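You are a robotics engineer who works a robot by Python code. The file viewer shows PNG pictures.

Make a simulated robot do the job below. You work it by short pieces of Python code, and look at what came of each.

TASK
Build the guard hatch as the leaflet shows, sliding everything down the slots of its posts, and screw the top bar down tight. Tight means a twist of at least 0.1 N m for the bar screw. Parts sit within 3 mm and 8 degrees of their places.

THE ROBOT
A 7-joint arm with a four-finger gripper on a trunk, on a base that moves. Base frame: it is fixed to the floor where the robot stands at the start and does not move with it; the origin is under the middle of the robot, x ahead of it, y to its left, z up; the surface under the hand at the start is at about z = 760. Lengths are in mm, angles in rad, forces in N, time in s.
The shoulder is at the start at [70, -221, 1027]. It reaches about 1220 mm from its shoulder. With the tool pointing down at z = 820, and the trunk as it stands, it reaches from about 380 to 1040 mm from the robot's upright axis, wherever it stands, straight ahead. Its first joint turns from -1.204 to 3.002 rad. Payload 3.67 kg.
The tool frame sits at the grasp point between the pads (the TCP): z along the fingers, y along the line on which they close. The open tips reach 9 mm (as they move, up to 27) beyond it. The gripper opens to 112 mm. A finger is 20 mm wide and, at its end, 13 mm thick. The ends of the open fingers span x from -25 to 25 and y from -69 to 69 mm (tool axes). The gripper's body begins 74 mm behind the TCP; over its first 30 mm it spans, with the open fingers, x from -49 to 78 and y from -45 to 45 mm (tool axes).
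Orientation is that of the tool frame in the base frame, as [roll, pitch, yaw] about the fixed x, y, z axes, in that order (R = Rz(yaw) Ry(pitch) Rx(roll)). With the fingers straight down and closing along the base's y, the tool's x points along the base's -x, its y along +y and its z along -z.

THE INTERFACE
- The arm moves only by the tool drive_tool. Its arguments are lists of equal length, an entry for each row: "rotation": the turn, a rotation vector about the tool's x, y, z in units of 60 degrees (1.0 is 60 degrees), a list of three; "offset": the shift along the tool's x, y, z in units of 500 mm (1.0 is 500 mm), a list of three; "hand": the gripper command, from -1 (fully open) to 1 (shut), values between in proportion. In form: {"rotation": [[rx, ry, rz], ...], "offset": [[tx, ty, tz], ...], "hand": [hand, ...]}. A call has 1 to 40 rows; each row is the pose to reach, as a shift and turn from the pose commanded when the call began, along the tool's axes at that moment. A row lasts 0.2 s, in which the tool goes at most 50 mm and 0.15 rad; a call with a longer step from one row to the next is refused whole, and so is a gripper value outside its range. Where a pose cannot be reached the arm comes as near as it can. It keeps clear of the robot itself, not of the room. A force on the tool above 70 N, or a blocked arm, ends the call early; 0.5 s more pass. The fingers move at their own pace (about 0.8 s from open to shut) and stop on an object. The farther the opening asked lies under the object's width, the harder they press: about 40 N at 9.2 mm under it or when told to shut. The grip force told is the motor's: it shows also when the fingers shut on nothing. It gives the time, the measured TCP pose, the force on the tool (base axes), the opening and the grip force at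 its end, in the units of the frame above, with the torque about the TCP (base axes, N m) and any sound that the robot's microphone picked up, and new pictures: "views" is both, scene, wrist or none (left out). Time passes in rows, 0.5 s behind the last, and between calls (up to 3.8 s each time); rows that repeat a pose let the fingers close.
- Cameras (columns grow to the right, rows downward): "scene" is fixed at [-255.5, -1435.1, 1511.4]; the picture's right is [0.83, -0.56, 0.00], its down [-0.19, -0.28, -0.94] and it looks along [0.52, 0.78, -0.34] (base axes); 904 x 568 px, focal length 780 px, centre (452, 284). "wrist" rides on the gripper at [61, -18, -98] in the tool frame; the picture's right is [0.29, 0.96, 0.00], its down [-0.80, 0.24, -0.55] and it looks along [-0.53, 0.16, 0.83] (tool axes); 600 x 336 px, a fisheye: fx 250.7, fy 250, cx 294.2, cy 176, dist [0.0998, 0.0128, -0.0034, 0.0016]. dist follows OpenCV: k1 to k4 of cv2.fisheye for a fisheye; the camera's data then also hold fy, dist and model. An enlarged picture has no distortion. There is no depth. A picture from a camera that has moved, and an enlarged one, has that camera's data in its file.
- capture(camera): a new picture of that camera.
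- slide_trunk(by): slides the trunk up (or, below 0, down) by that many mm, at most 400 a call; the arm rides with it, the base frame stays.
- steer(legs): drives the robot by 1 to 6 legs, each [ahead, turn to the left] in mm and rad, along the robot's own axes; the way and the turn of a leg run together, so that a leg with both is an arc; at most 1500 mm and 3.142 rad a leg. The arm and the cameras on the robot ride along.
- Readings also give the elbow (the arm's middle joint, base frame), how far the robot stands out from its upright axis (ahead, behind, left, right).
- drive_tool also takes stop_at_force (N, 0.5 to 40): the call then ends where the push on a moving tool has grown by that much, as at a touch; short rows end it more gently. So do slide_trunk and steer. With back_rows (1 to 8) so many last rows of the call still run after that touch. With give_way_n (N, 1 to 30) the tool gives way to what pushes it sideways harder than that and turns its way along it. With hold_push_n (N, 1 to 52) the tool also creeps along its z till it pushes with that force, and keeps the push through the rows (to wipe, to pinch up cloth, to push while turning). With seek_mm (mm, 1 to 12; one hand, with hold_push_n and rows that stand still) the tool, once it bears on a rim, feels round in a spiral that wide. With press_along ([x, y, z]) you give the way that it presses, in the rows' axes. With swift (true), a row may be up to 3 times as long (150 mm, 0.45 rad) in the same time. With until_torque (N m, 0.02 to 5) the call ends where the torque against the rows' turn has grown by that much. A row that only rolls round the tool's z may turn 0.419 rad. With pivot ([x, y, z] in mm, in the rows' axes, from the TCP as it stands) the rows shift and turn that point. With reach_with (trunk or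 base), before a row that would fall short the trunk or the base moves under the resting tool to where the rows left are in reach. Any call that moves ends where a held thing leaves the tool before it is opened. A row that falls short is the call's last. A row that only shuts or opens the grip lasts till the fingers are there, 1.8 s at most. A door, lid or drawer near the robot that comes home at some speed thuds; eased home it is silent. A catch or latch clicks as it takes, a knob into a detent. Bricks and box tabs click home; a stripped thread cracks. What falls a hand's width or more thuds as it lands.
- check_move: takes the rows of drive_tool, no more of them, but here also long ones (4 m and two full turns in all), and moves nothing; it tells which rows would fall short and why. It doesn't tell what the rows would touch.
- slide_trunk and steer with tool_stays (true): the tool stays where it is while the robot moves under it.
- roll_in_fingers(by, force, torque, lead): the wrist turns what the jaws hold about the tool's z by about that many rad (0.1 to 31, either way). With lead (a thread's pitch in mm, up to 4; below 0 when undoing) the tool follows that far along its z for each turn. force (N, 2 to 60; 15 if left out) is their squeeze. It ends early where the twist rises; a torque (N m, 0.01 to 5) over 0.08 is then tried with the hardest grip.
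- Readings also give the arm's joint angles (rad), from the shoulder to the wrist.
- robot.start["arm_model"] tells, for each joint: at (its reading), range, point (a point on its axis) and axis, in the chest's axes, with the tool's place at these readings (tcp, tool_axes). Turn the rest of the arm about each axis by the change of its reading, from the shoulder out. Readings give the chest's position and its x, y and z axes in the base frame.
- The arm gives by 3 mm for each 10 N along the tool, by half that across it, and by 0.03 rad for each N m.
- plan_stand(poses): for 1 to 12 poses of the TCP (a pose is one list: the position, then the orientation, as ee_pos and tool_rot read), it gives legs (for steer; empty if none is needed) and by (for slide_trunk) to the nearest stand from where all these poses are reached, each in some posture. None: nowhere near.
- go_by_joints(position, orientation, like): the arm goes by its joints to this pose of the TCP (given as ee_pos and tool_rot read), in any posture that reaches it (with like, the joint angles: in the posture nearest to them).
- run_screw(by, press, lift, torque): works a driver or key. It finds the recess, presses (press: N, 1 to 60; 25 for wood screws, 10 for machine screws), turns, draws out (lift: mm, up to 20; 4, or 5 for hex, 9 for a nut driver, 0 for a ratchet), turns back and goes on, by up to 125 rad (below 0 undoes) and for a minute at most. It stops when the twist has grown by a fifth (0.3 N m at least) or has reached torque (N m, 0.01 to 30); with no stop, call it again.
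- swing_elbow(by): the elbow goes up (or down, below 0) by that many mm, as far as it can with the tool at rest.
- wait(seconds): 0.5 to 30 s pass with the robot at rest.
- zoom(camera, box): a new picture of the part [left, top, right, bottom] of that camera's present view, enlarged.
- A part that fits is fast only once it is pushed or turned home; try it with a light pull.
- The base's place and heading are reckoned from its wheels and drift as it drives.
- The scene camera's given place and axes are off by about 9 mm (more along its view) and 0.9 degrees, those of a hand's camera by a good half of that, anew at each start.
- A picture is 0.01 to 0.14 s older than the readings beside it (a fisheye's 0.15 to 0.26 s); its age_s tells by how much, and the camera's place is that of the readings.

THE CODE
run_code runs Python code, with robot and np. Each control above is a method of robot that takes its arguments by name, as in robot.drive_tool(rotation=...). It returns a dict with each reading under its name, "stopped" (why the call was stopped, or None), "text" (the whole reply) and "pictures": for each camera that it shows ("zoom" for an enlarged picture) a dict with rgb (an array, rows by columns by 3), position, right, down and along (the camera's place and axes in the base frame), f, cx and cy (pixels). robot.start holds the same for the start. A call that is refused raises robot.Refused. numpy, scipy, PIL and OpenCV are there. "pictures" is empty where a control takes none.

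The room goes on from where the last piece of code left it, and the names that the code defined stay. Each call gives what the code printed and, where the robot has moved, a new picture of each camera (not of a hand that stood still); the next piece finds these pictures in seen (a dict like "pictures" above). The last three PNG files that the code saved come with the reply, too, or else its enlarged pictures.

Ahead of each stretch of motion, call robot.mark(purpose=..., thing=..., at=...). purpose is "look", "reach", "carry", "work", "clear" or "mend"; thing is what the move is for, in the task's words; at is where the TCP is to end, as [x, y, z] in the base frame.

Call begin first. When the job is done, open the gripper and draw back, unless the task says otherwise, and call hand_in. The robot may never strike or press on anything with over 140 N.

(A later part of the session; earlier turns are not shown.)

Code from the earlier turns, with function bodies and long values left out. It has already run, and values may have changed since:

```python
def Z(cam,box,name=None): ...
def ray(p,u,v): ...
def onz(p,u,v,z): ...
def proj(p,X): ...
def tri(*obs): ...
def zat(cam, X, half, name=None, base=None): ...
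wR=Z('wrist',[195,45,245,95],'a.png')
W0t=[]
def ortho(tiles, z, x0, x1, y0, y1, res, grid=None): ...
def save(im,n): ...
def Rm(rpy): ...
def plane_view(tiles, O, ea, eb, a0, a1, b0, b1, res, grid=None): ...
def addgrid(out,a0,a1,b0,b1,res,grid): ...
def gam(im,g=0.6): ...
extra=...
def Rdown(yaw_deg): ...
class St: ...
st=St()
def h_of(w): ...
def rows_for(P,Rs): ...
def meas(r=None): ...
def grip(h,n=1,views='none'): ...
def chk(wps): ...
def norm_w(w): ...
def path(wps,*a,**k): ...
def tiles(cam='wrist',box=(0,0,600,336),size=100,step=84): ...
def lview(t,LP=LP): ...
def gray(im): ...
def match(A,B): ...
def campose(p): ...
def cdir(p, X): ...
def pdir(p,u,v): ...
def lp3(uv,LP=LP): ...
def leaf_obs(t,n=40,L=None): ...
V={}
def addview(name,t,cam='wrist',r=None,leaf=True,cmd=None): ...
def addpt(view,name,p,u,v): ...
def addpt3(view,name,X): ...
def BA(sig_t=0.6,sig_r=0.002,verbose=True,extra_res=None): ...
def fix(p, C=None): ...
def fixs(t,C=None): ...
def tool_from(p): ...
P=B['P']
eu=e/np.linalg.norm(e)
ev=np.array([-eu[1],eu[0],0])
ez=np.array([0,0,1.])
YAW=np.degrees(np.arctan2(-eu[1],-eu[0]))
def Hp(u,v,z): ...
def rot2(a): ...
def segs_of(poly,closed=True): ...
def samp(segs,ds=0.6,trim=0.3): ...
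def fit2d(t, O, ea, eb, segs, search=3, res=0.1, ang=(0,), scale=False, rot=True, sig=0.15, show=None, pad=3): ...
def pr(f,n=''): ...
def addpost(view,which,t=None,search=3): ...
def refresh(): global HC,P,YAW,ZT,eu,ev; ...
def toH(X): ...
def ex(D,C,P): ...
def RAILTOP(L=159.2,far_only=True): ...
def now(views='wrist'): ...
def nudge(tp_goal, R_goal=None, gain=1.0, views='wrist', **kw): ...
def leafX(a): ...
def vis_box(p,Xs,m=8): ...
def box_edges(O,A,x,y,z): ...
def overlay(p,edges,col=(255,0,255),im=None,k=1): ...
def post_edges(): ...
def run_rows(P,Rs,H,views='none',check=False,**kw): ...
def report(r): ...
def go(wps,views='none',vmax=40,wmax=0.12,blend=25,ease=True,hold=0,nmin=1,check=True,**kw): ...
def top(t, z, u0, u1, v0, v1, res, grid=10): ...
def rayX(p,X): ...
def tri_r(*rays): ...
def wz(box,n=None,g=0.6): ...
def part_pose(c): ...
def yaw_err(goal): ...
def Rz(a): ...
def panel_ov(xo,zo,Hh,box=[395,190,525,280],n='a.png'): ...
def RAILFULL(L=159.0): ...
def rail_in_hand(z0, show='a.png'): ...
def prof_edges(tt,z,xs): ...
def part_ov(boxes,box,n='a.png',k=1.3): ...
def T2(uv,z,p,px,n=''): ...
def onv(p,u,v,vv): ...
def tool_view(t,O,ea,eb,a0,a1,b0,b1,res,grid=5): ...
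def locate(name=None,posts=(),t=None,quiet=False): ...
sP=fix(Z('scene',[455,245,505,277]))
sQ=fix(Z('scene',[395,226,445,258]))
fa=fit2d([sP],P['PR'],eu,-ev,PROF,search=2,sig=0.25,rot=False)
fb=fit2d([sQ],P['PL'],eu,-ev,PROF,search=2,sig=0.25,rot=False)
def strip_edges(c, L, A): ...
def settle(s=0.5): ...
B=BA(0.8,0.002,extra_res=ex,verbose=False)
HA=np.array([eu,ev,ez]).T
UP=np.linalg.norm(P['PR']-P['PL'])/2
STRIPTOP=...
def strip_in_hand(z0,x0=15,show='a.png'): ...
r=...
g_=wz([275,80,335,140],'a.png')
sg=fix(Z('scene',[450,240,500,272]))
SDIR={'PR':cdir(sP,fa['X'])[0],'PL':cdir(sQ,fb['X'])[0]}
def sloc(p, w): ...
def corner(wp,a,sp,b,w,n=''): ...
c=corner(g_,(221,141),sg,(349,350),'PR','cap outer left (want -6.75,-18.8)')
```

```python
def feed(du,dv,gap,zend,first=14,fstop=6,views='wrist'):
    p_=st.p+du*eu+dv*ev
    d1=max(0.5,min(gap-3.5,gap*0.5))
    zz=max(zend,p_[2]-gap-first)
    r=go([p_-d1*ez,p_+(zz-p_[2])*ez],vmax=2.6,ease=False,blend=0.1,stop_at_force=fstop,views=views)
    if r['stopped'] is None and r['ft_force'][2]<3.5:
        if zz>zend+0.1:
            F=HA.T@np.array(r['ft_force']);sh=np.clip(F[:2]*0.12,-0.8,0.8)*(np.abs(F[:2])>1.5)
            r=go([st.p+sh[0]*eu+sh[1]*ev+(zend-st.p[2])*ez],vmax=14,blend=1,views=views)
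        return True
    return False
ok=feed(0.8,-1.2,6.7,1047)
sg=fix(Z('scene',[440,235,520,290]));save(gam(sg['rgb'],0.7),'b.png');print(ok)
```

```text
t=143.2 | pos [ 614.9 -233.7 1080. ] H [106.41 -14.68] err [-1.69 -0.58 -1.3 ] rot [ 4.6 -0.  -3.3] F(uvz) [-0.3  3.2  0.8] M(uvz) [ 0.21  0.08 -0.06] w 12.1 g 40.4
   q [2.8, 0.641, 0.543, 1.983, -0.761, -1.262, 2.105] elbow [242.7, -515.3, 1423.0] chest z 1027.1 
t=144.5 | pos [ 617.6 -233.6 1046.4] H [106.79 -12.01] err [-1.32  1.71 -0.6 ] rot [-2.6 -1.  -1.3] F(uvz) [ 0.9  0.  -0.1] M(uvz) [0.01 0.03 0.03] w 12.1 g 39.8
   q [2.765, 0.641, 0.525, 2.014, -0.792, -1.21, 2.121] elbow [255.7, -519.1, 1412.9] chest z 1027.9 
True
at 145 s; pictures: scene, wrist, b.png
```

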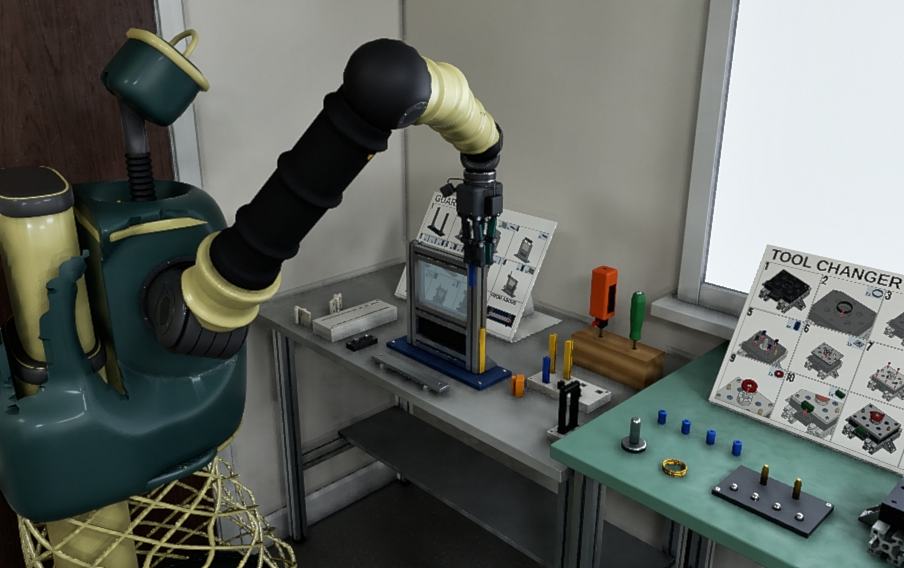

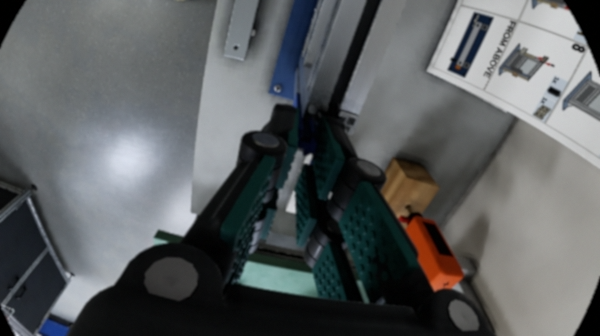

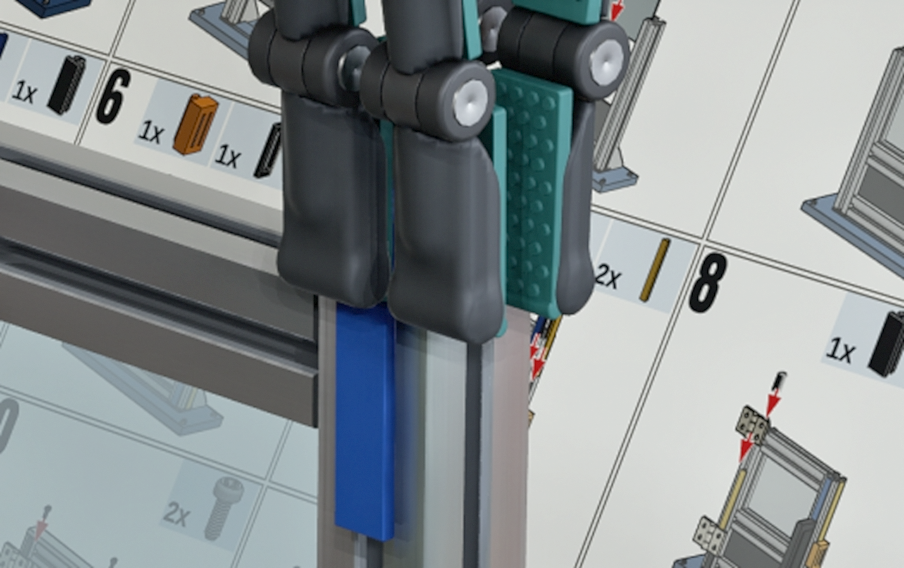

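```python
robot.mark(purpose='clear',thing='blue strip',at=(st.p+20*ez).tolist())
r=grip(h_of(26),2)
robot.mark(purpose='reach',thing='black strip',at=Hp(334.6,57.6,807).tolist())
r=go([st.p+25*ez,Hp(250,35,1040),Hp(335.5,57,940),Hp(335.5,57,832)],vmax=36,hold=2,views='wrist');now()
Fp=fixs(tiles(box=(240,20,380,170),size=70,step=56))
save(gam(top(Fp,793,265,345,35,115,0.1,5),0.5),'a.png')
sg=fix(Z('scene',[450,310,520,385]));
for n,(u,v) in dict(blue=(UP-6.75,-18.6),yellow=(UP+18.6,-6.75)).items():
    E=[(Hp(u-3,v,z),Hp(u+3,v,z)) for z in range(775,885,10)];sg['rgb']=overlay(sloc(sg,'PR'),E,(255,0,255))
save(gam(sg['rgb'],0.7),'b.png')
```

```text
t=145.3 | pos [ 617.7 -234.  1046.2] H [107.2  -11.98] err [-0.91  1.74 -0.8 ] rot [-2.6  0.  -1.3] F(uvz) [-0.2 -0.1 -0.1] M(uvz) [ 0.01  0.03 -0.01] w 26.4 g 0.1
   q [2.763, 0.641, 0.525, 2.012, -0.792, -1.21, 2.121] elbow [255.7, -519.1, 1412.9] chest z 1028.0 ['heard: thud']
t=148.6 | pos [ 726.5 -446.2  830.6] H [335.14  58.09] err [-0.36  1.09 -1.4 ] rot [-4.6  0.  -1.3] F(uvz) [ 0.3  0.3 -0.2] M(uvz) [-0.03  0.02  0.  ] w 26.4 g 0.0
   q [2.435, 0.827, 0.347, 1.761, -1.052, -1.04, 1.834] elbow [329.7, -595.7, 1282.0] chest z 1029.4 
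tool(H) [337.01  58.58 830.63] err vs cmd (uvz) [ 1.51  1.58 -1.37] rot err uvz mrad [-3.36 -0.38 -0.91]
at 149 s; pictures: scene, wrist, a.png, b.png
```

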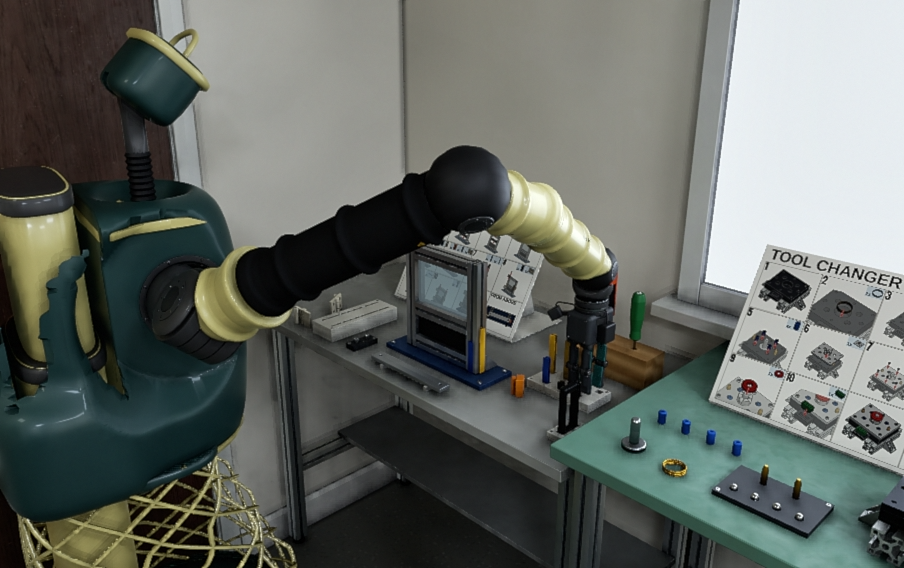

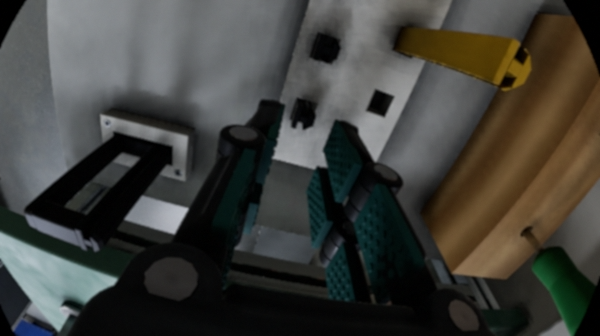

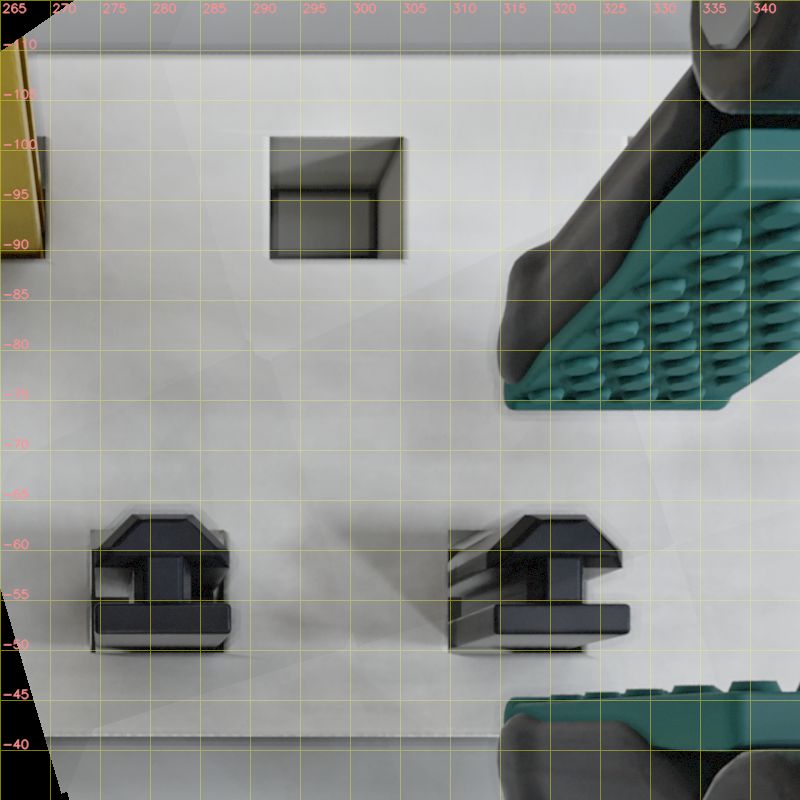

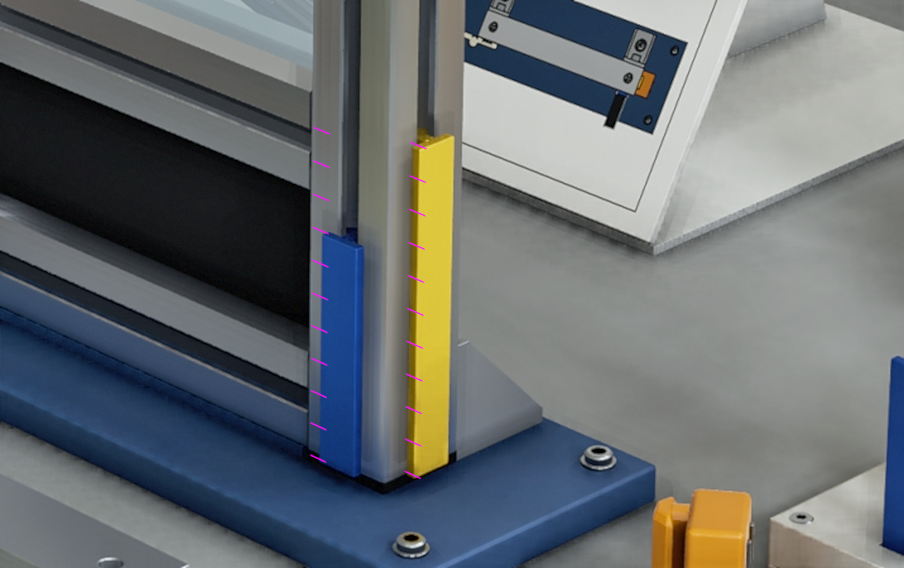

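```python
Wh=fixs(tiles(box=(0,90,210,270),size=84,step=66))   # keep views of the handle
r=go([st.p-0.8*eu-0.4*ev-23*ez],vmax=12)
r=grip(1.0,2,views='wrist');now()
z0=st.tp[2]-793;print('expected',st.tR.T@(Hp(321.2,57.7,793)-st.tp))
z_=fix(Z('wrist',[278,108,330,160]));save(gam(tool_view([z_],(0,0,z0),(1,0,0),(0,1,0),0,34,-10,10,0.04,2),0.45),'c.png')
robot.mark(purpose='carry',thing='black strip',at=Hp(-UP+15,-12.7,1045).tolist())
r=go([st.p+22*ez],vmax=10,stop_at_force=12)
assert r['stopped'] is None
c=toH(st.p)
r=go([Hp(c[0],c[1],930),Hp(240,20,1075),Hp(-UP+25,-13,1098),Hp(-UP+15,-13.3,1088),Hp(-UP+15,-13.3,1068)],views='wrist',hold=2)
t=locate('W19',posts=('PL',))
g_=wz([272,85,332,145],'a.png',0.45)
sg=fix(Z('scene',[390,220,440,252]));save(gam(sg['rgb'],0.5),'b.png')
```

```text
t=149.8 | pos [ 725.1 -446.   807.6] H [334.7   56.75] err [-0.    0.15 -1.4 ] rot [-4.6  0.  -1.3] F(uvz) [-0.6 -0.3  0.5] M(uvz) [-0.03  0.02  0.01] w 26.4 g 0.1
   q [2.407, 0.82, 0.335, 1.765, -1.063, -1.0, 1.841] elbow [340.4, -592.2, 1274.3] chest z 1029.3 
t=150.5 | pos [ 725.2 -445.5  807.9] H [334.22  56.93] err [-0.48  0.33 -1.1 ] rot [-4.6  0.  -1.3] F(uvz) [ 0.  -0.2  0. ] M(uvz) [0.01 0.04 0.02] w 12.6 g 39.7
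   q [2.407, 0.82, 0.335, 1.765, -1.061, -1.0, 1.84] elbow [340.4, -592.2, 1274.3] chest z 1029.4 
tool(H) [333.83  57.76 807.33] err vs cmd (uvz) [-0.87  1.16 -1.67] rot err uvz mrad [-4.02  1.05  1.28]
expected [12.61  0.01 14.35]
t=151.8 | pos [ 725.3 -445.6  829.6] H [334.34  57.01] err [-0.36  0.41 -1.4 ] rot [-4.6  0.  -1.3] F(uvz) [0.4 0.6 0. ] M(uvz) [-0.02 -0.01  0.02] w 12.6 g 39.2
   q [2.435, 0.826, 0.344, 1.763, -1.051, -1.035, 1.836] elbow [332.0, -592.6, 1281.9] chest z 1029.1 
t=155.9 | pos [ 584.   -49.7 1067.1] H [-80.15 -12.97] err [-0.45  0.33 -0.9 ] rot [-4.6  0.  -1.3] F(uvz) [-0.3  0.4 -0.8] M(uvz) [-0.01 -0.02  0.02] w 12.6 g 39.8
   q [2.724, 0.377, 0.726, 2.005, -0.613, -1.129, 2.309] elbow [295.8, -389.5, 1469.5] chest z 1029.0 
leaflet matches 1546 rms px [0.36 0.39]
PL d [ 0.19 -0.29] ang 0.08 s 0.9971 q 0.52 [ 594.55  -33.24 1014.9 ]
vision tool(H) [ -78.07  -12.58 1065.72] | camdata [ -77.89  -12.37 1065.69] | ee [ -80.15  -12.97 1067.1 ] | cmd [ -79.71  -13.3  1068.  ] | rot vs cmd [-4.12  1.97  0.95] rot corr [-1.   -0.06  1.9 ] rms 0.29
at 156 s; pictures: scene, wrist, c.png, a.png, b.png
```

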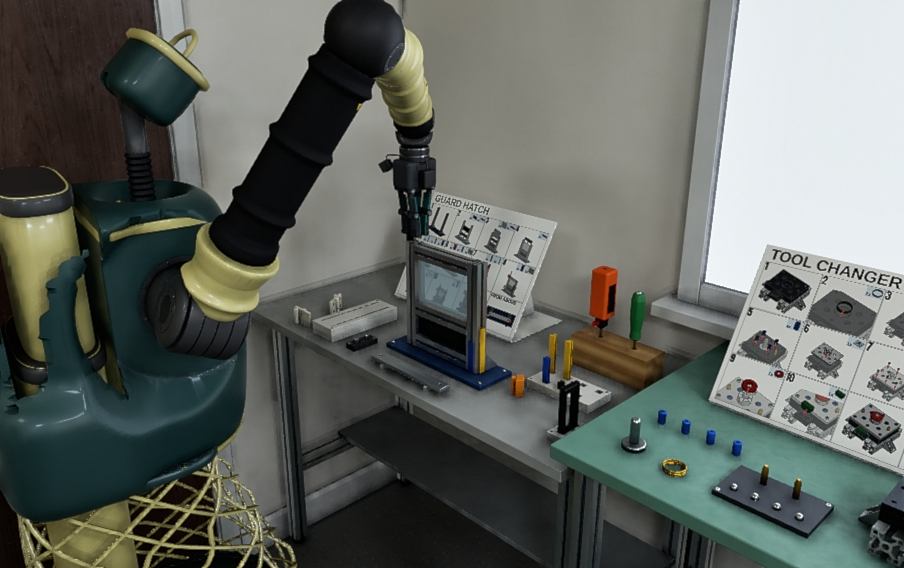

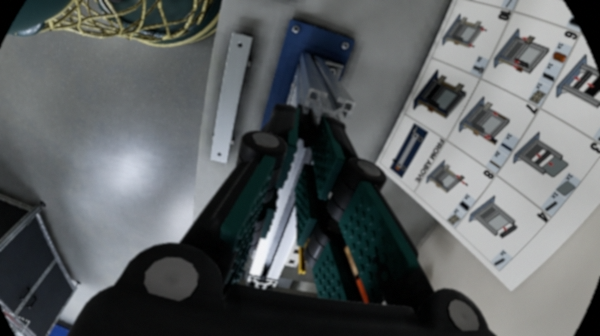

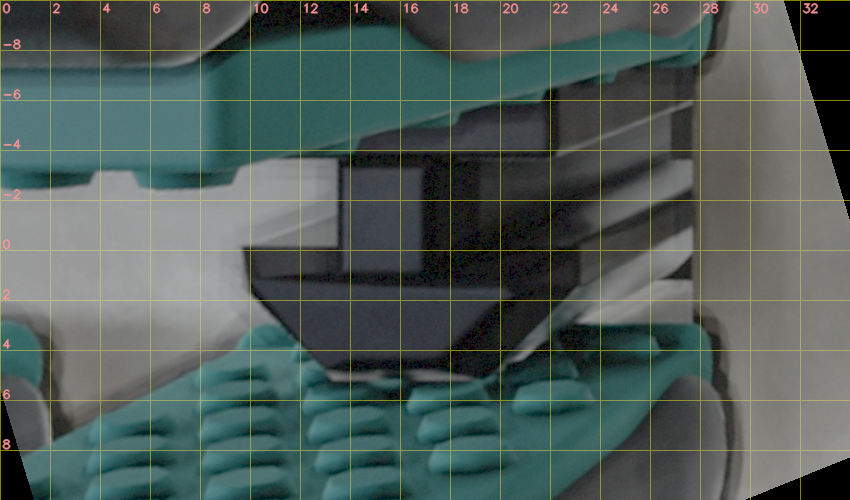

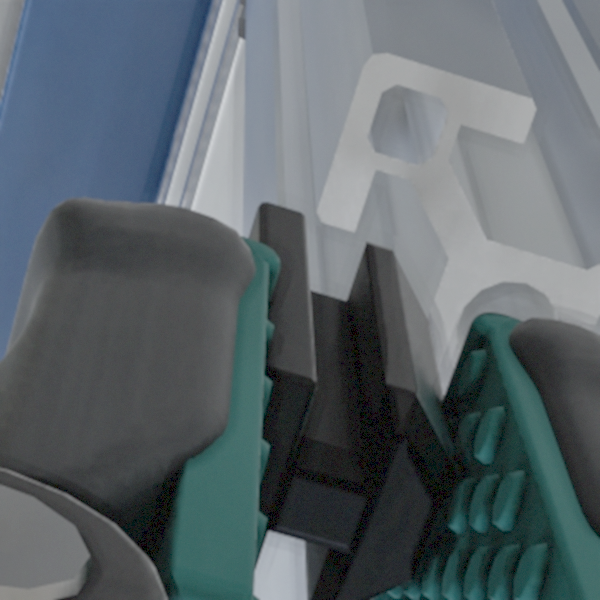

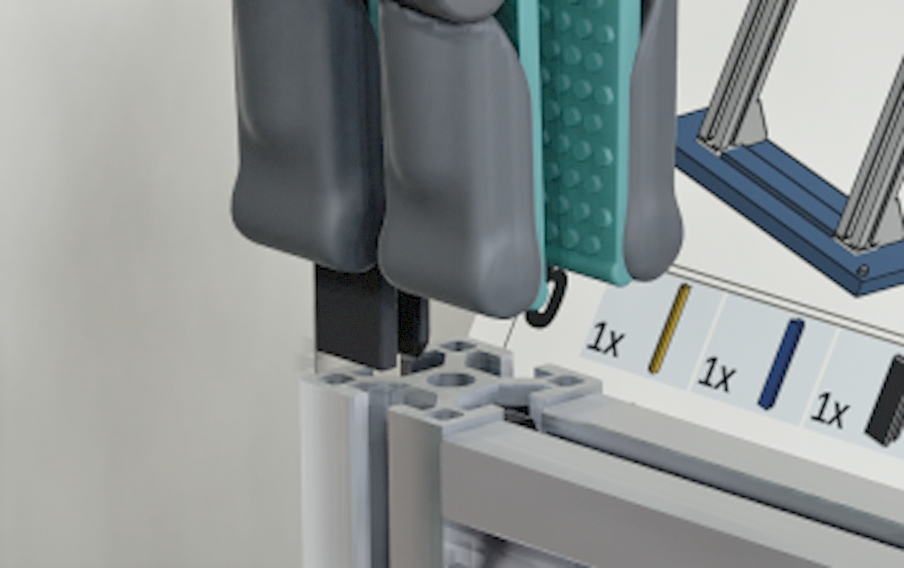

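```python
c=corner(g_,(261,203),sg,(316,349),'PL','cap outer left (want -6.7,-18.8)')
du,dv=-6.7-c[0],-18.75-c[1];print(du,dv)
assert abs(du)<3 and abs(dv)<3
zend=st.p[2]-(st.tp[2]-ZT-27-2.0)
ok=feed(du*0.9,dv*0.9,c[2],zend,first=20);print(ok)
sg=fix(Z('scene',[390,220,450,258]));save(gam(sg['rgb'],0.5),'b.png')
```

```text
cap outer left (want -6.7,-18.8) rel. post [ -5.47 -19.26   7.27] [0.0, 0.0] in tool [22.03 -6.48 43.65]
-1.2322560855442903 0.5058290649848978
t=158.0 | pos [ 584.1  -48.3 1045.9] H [-81.52 -12.63] err [-0.7   0.21 -0.25] rot [-4.6  0.  -1.3] F(uvz) [-0.2  0.8 -0.5] M(uvz) [0.01 0.02 0.  ] w 12.6 g 40.0
   q [2.71, 0.363, 0.709, 2.025, -0.623, -1.084, 2.316] elbow [301.5, -380.0, 1466.9] chest z 1029.0 
True
at 158 s; pictures: scene, wrist, b.png
```

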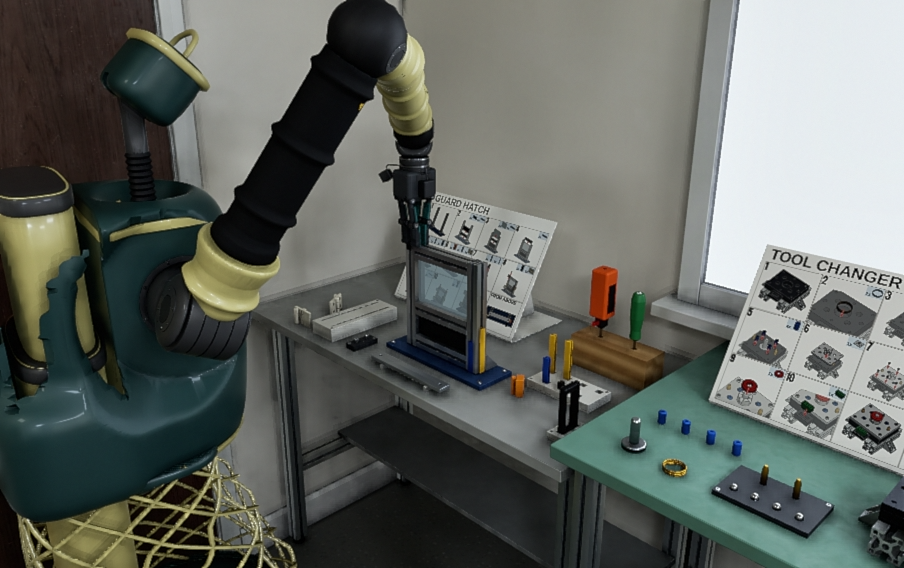

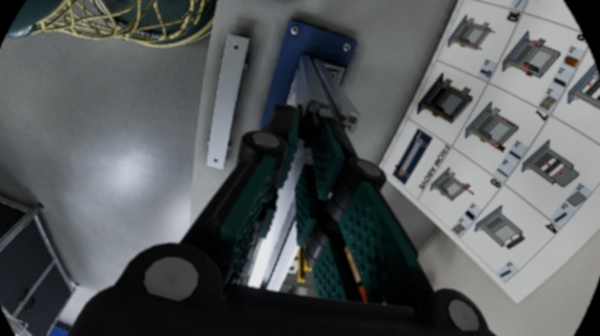

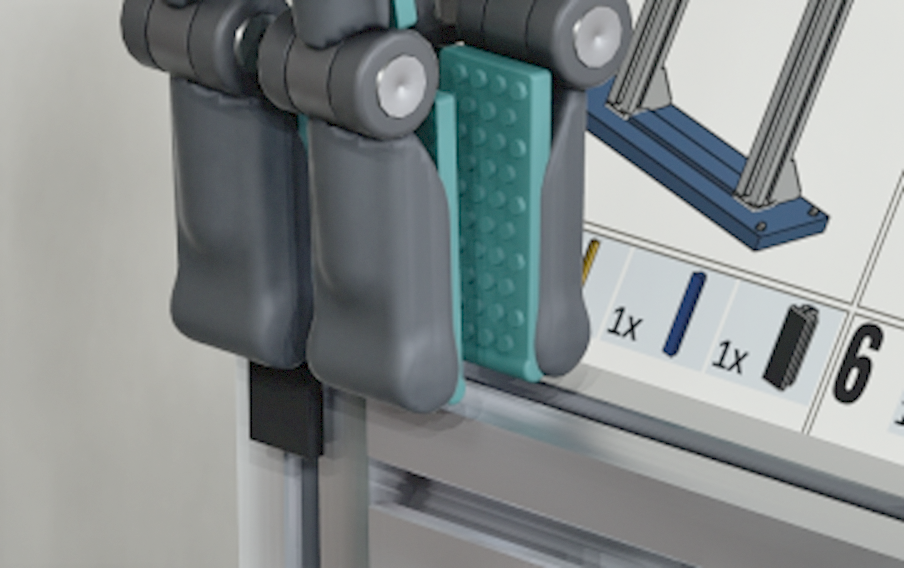

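```python
robot.mark(purpose='clear',thing='black strip',at=(st.p+20*ez).tolist())
r=grip(h_of(30),2)
FW0=fixs(W0t+extra,B['C']['W0']);w0=FW0[0]
ca=fix(wR,B['C']['W0'])
a=top(FW0,797,185,240,-25,30,0.1,5);b=top([fix(p,B['C']['W17']) for p in V['W17']['tiles']] if V['W17']['tiles'] else FW0,797,185,240,-25,30,0.1,5)
save(gam(a,0.7),'a.png')
sc=fix(Z('scene',[500,368,540,402]));sh=fix(Z('scene',[540,372,600,445]));sb=fix(Z('scene',[395,315,445,360]))
save(gam(np.hstack([sc['rgb'][:,200:700],sh['rgb'][:,200:700],sb['rgb'][:,200:700]]),0.55),'b.png')
save(gam(top(Wh,857,340,420,-100,-10,0.12,5),0.45),'c.png')
```

```text
t=158.8 | pos [ 583.8  -47.8 1046.3] H [-82.06 -12.84] err [-1.24  0.01  0.15] rot [-4.6  0.  -1.3] F(uvz) [-0.2 -0.1 -0.1] M(uvz) [-0.01 -0.01  0.02] w 30.3 g 0.1
   q [2.71, 0.361, 0.71, 2.025, -0.623, -1.084, 2.316] elbow [301.4, -380.4, 1467.3] chest z 1029.0 ['heard: thud']
at 159 s; pictures: scene, wrist, a.png, b.png, c.png
```

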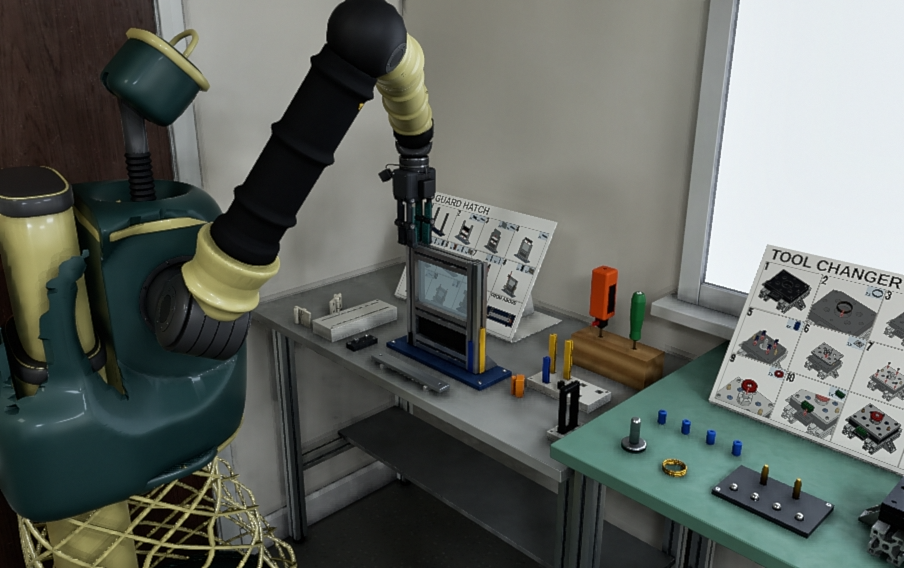

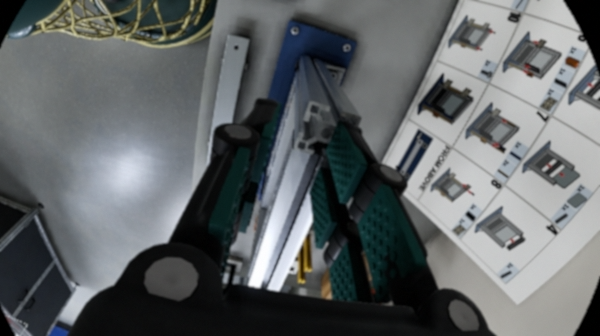

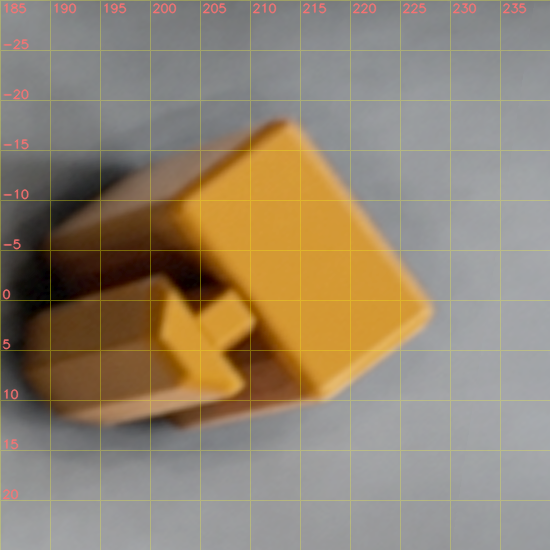

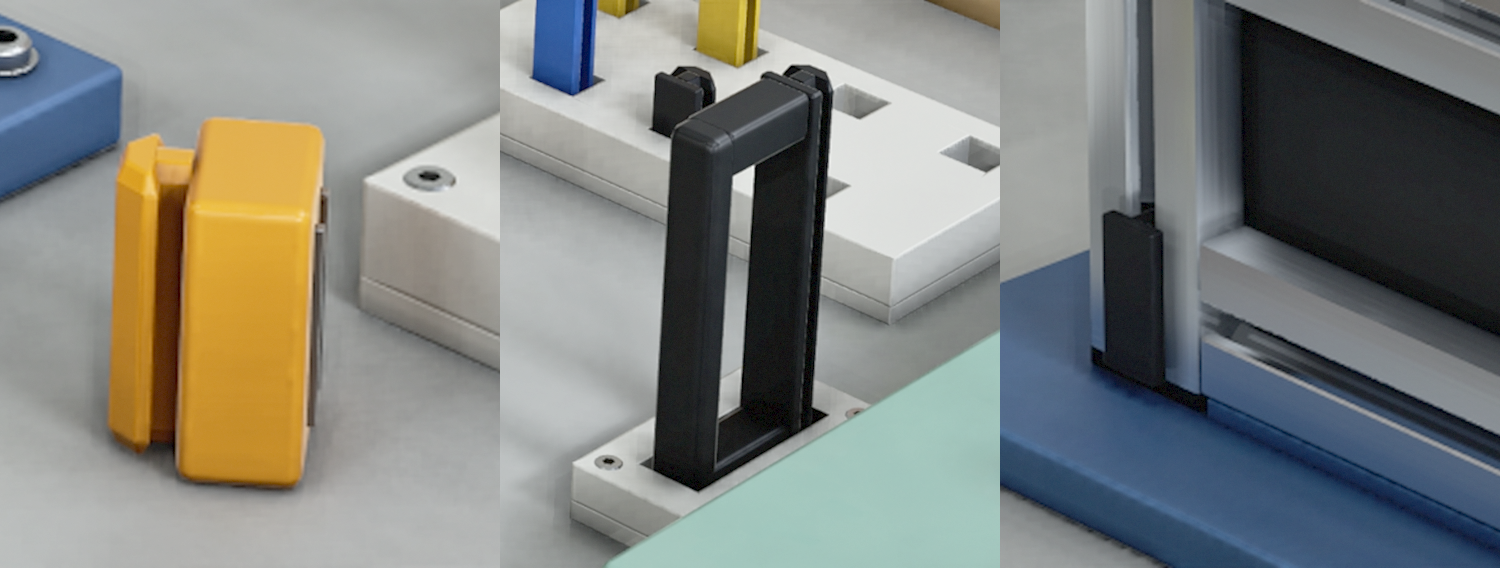

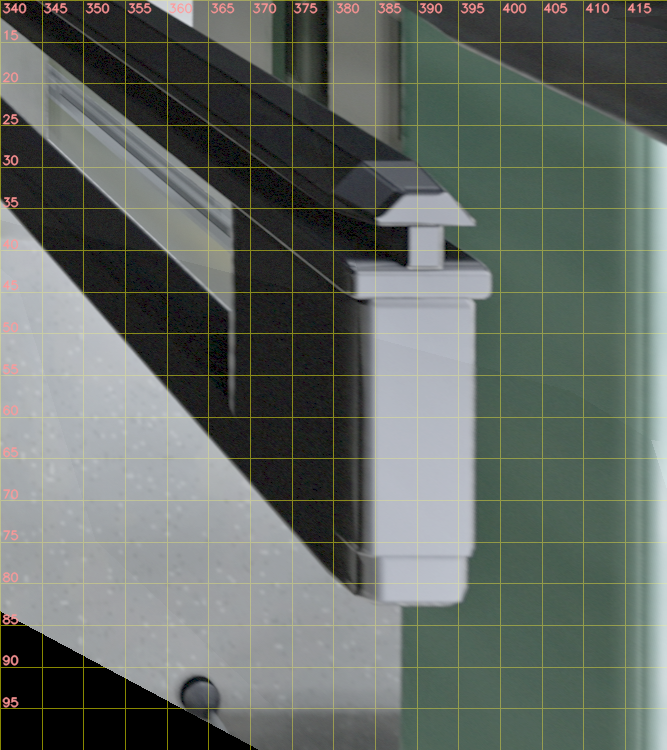

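```python
CATCH=segs_of([(-7.15,-11),(-7.15,-2.5)],False)+segs_of([(-7.15,11),(-7.15,2.5)],False)+segs_of([(7.15,-11),(7.15,11)],False)+segs_of([(-6,12),(6,12)],False)+segs_of([(-6,-12),(6,-12)],False)
an=np.radians(37.1);nn=np.cos(an)*eu+np.sin(an)*ev;tt=np.cross(ez,nn)
cc=Hp(215.1,4.0,797);T=cc+12.85*nn
robot.mark(purpose='reach',thing='catch',at=[T[0],T[1],809.5])
r=go([st.p+25*ez,(Hp(120,0,1075),Rdown(YAW+20),h_of(36)),(np.r_[T[:2],980],Rdown(YAW+37.1)),np.r_[T[:2],868]],vmax=38,hold=2,views='wrist');now()
Fp=fixs(tiles(box=(240,40,400,200),size=70,step=56))
save(gam(plane_view(Fp,cc,nn,-tt,-30,60,-45,30,0.08,5),0.7),'a.png')
```

```text
t=162.8 | pos [ 661.4 -344.1  867.2] H [223.24  11.82] err [-2.11  0.07 -0.8 ] rot [-1.1  0.4 -0.9] F(uvz) [-0.1 -0.1  0.1] M(uvz) [ 0.01 -0.03 -0.04] w 34.9 g 0.0
   q [2.491, 0.862, 0.487, 1.988, -1.147, -1.112, 1.461] elbow [307.8, -605.4, 1290.5] chest z 1029.3 
tool(H) [225.35  12.6  868.19] err vs cmd (uvz) [0.01 0.85 0.19] rot err uvz mrad [1.94 2.11 0.11]
at 163 s; pictures: scene, wrist, a.png
```

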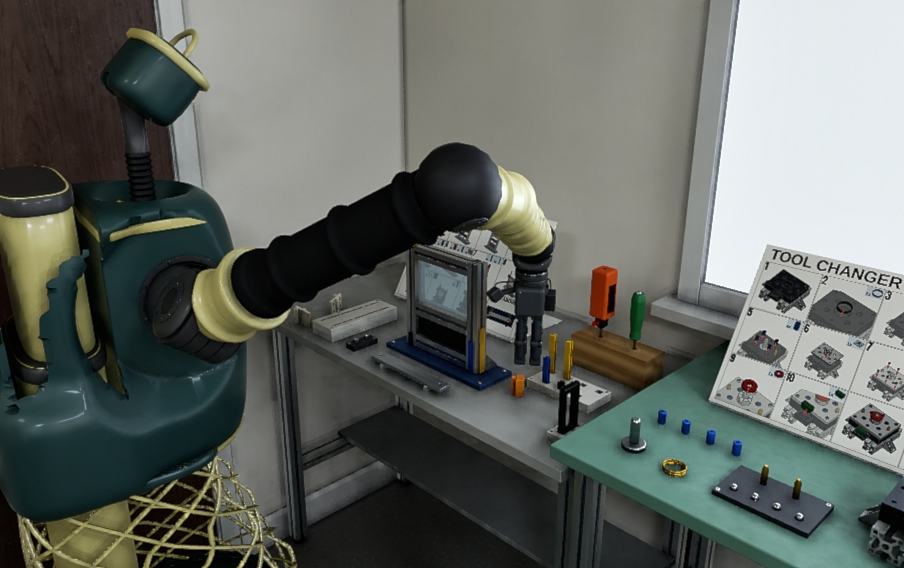

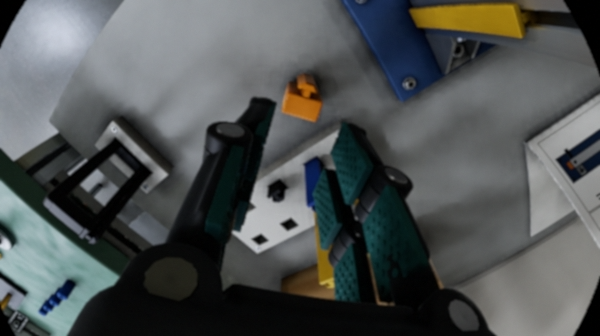

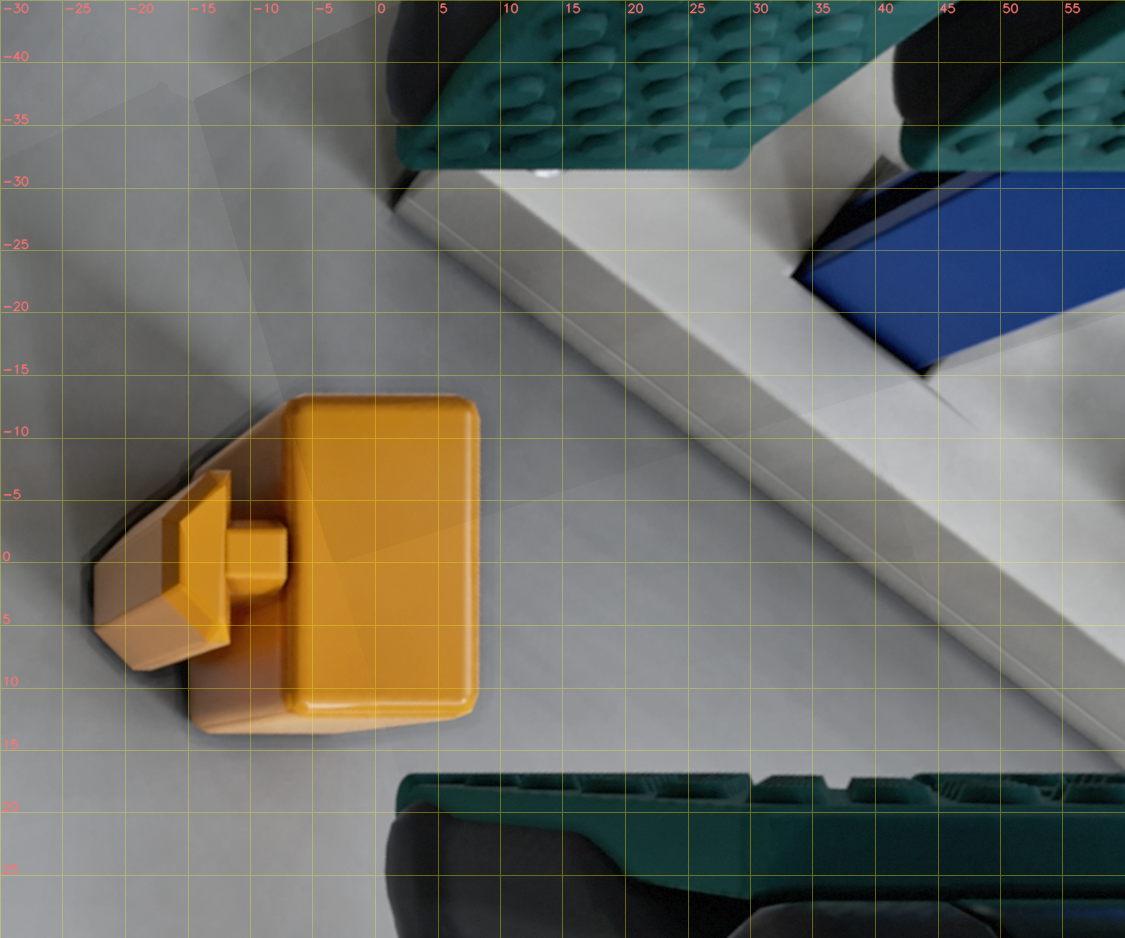

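```python
r=go([st.p-38*ez],vmax=20)
r=go([st.p-20*ez],vmax=5,stop_at_force=6)
assert r['stopped'] is None
r=grip(1.0,2,views='wrist');now()
z0=st.tp[2]-797
z_=[fix(Z('wrist',[262,85,346,169]))];save(gam(tool_view(z_,(0,0,z0),(1,0,0),(0,1,0),-4,44,-16,16,0.05,2),0.6),'c.png');print(z0)
```

```text
t=164.2 | pos [ 663.  -345.1  830.2] H [224.5   13.22] err [-0.85  1.47  0.2 ] rot [-1.1  0.4 -0.9] F(uvz) [ 0.  -0.3  0.3] M(uvz) [0.   0.   0.01] w 34.9 g 0.0
   q [2.436, 0.855, 0.469, 1.995, -1.189, -1.051, 1.482] elbow [326.5, -605.8, 1276.2] chest z 1029.5 
t=165.9 | pos [ 661.8 -345.1  808.6] H [224.29  12.04] err [-1.06  0.29 -1.4 ] rot [-1.1  0.4 -0.9] F(uvz) [-1.   0.2  0.7] M(uvz) [ 0.01  0.04 -0.01] w 34.9 g 0.0
   q [2.41, 0.845, 0.456, 1.997, -1.206, -1.014, 1.491] elbow [332.7, -600.7, 1271.7] chest z 1029.5 
t=166.9 | pos [ 661.7 -346.2  808.2] H [225.36  11.75] err [ 0.01  0.   -1.8 ] rot [-1.1  0.4 -0.9] F(uvz) [-0.1 -0.1  0. ] M(uvz) [-0.06 -0.01 -0.04] w 26.0 g 39.7
   q [2.41, 0.846, 0.454, 1.997, -1.206, -1.014, 1.491] elbow [332.7, -600.7, 1271.7] chest z 1029.5 
tool(H) [226.62  13.02 806.99] err vs cmd (uvz) [ 1.27  1.27 -3.01] rot err uvz mrad [-0.3   1.83 -1.79]
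9.989293191585148
at 167 s; pictures: scene, wrist, c.png
```

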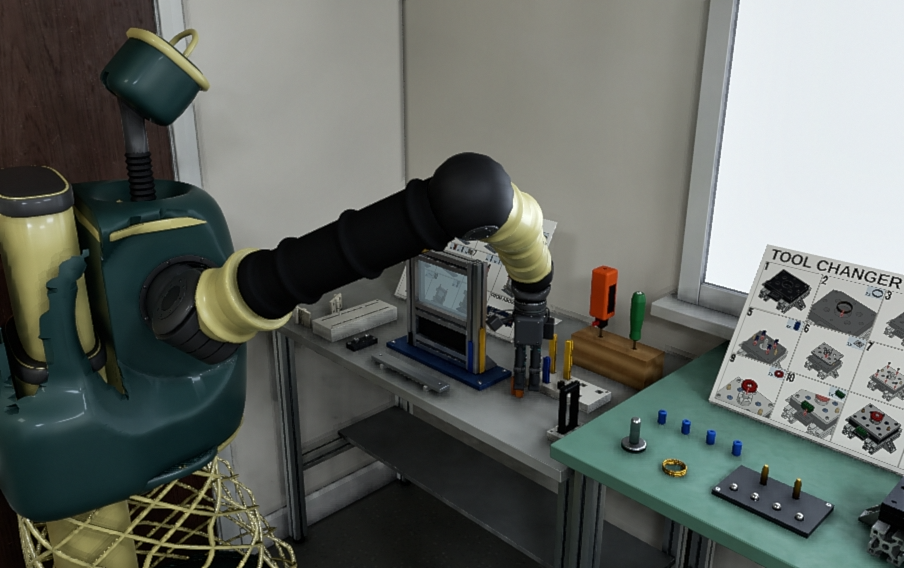

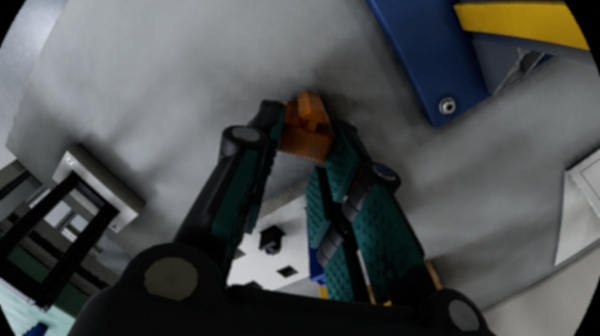

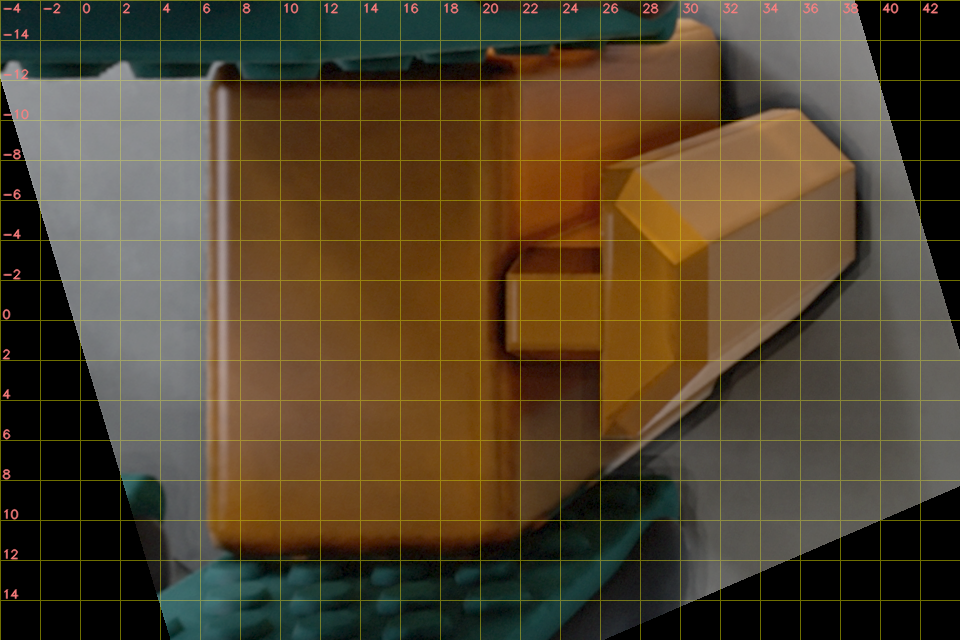

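```python
robot.mark(purpose='carry',thing='catch',at=Hp(UP+37,0,1045).tolist())
c=toH(st.p)
r=go([Hp(c[0],c[1],890),(Hp(215,8,1000),Rdown(YAW+22)),(Hp(175,2,1095),Rdown(YAW+3)),(Hp(UP+36.6,-0.5,1098),Rdown(YAW)),Hp(UP+36.6,-0.5,1074)],vmax=34,views='wrist',hold=2)
t=locate('W20',posts=('PR',))
g_=wz([275,55,345,125],'a.png',0.6)
sg=fix(Z('scene',[460,240,510,272]));save(gam(sg['rgb'],0.7),'b.png')
```

```text
t=170.1 | pos [ 632.8 -255.6 1073.6] H [131.1   -0.88] err [-0.2  -0.38 -0.4 ] rot [ 1.6 -1.  -4.3] F(uvz) [ 0.1  0.2 -0.6] M(uvz) [ 0.08 -0.03 -0.02] w 26.0 g 39.9
   q [2.766, 0.668, 0.539, 1.948, -0.794, -1.281, 2.08] elbow [253.6, -529.8, 1406.4] chest z 1027.0 
leaflet matches 571 rms px [0.45 0.47]
PR d [ 0.48 -1.84] ang 0.67 s 1.0039 q 0.77 [ 629.2  -219.76 1014.84]
vision tool(H) [ 132.01    0.18 1072.91] | camdata [ 132.35    1.6  1073.65] | ee [ 131.1    -0.88 1073.6 ] | cmd [ 131.31   -0.5  1074.  ] | rot vs cmd [ 0.67 -0.83  5.22] rot corr [0.64 0.48 9.64] rms 0.54
at 170 s; pictures: scene, wrist, a.png, b.png
```

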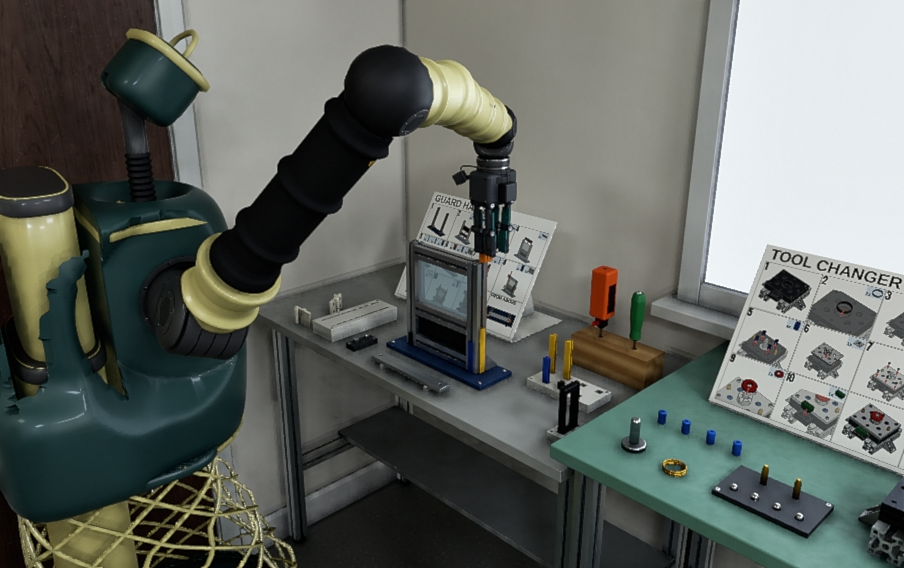

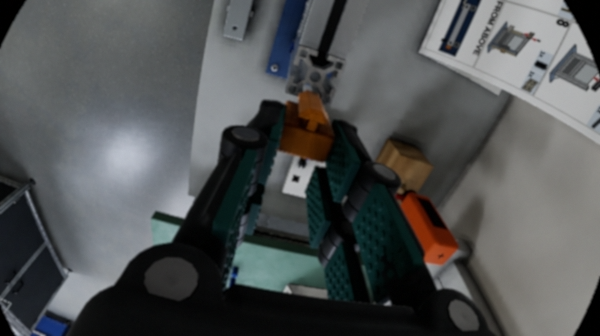

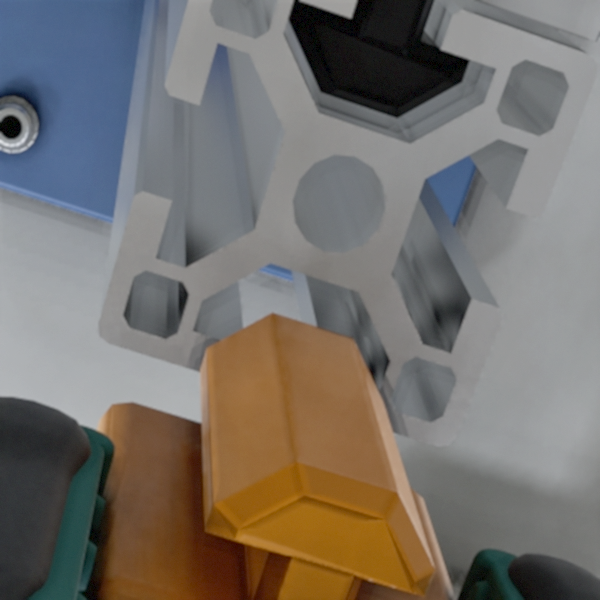

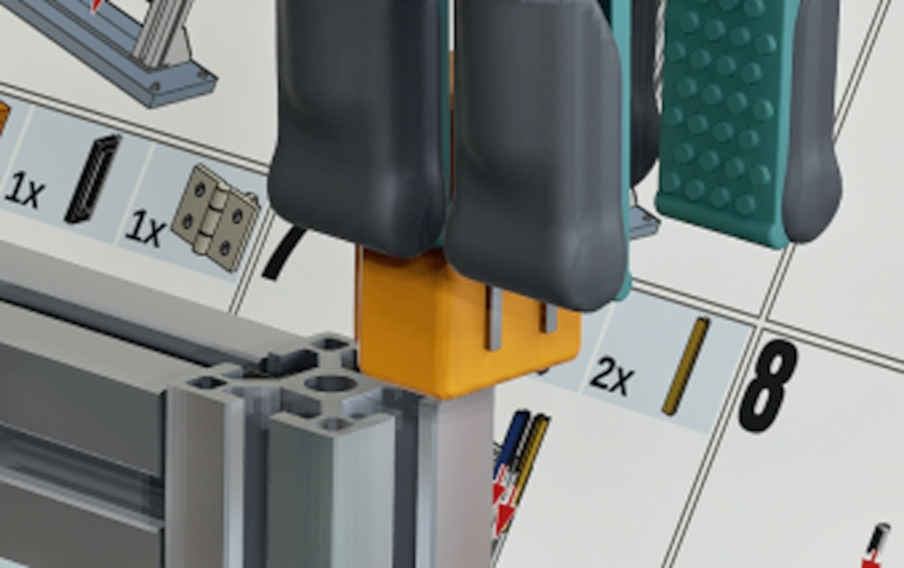

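```python
def on_tool_z(p,u,v,z):
    o,d=ray(p,u,v);n=st.tR[:,2];return o+d*(((st.tp+z*n)-o)@n)/(d@n)
for q in ((273,314),(353,339)):
    X=on_tool_z(g_,*q,47.5);print('foot back',toH(X)-[UP,0,ZT],st.tR.T@(X-st.tp))
print('inner face bottom middle',part_pose([21.3,-0.4,50.5])-[UP,0,ZT])
s_=sloc(sg,'PR');save(gam(overlay(s_,box_edges(st.tp,st.tR,(21.3-15.3,21.3),(-13.4,12.6),(10.5,50.5))),0.7),'a.png')
```

```text
foot back [ 6.8  -3.38 10.51] [30.56 -3.43 47.5 ]
foot back [ 6.77  2.77 10.52] [30.56  2.72 47.5 ]
inner face bottom middle [16.05 -0.3   7.52]
at 170 s; pictures: a.png
```

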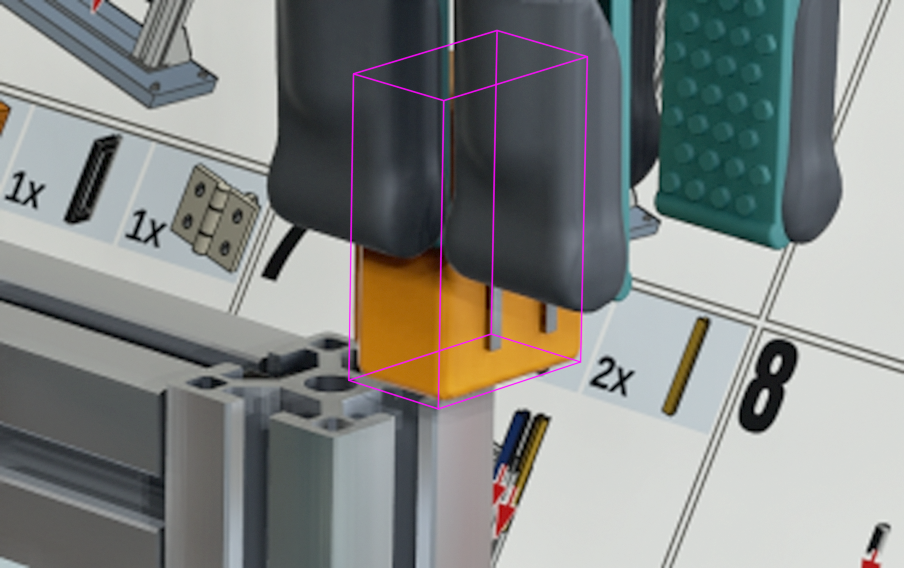

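```python
zend=st.p[2]-(st.tp[2]-ZT-26.5-2.0)
ok=feed(-0.5,0.2,7.5,zend,first=30);print(ok)
sg=fix(Z('scene',[450,235,530,285]));save(gam(sg['rgb'],0.7),'b.png')
```

```text
t=171.7 | pos [ 632.  -253.8 1064.7] H [129.19  -1.36] err [-1.62 -1.06  0.  ] rot [ 0.6 -2.  -1.3] F(uvz) [ 0.4 -0.9 -0.8] M(uvz) [-0.01 -0.05  0.  ] w 26.0 g 40.0
   q [2.763, 0.663, 0.531, 1.955, -0.798, -1.264, 2.082] elbow [260.2, -527.9, 1406.9] chest z 1026.9 ["stopped in row 6: the force on the tool changed by as much as was asked; the commanded pose now lies on the row's line, as far along as the tool got"]
False
at 172 s; pictures: scene, wrist, b.png
```

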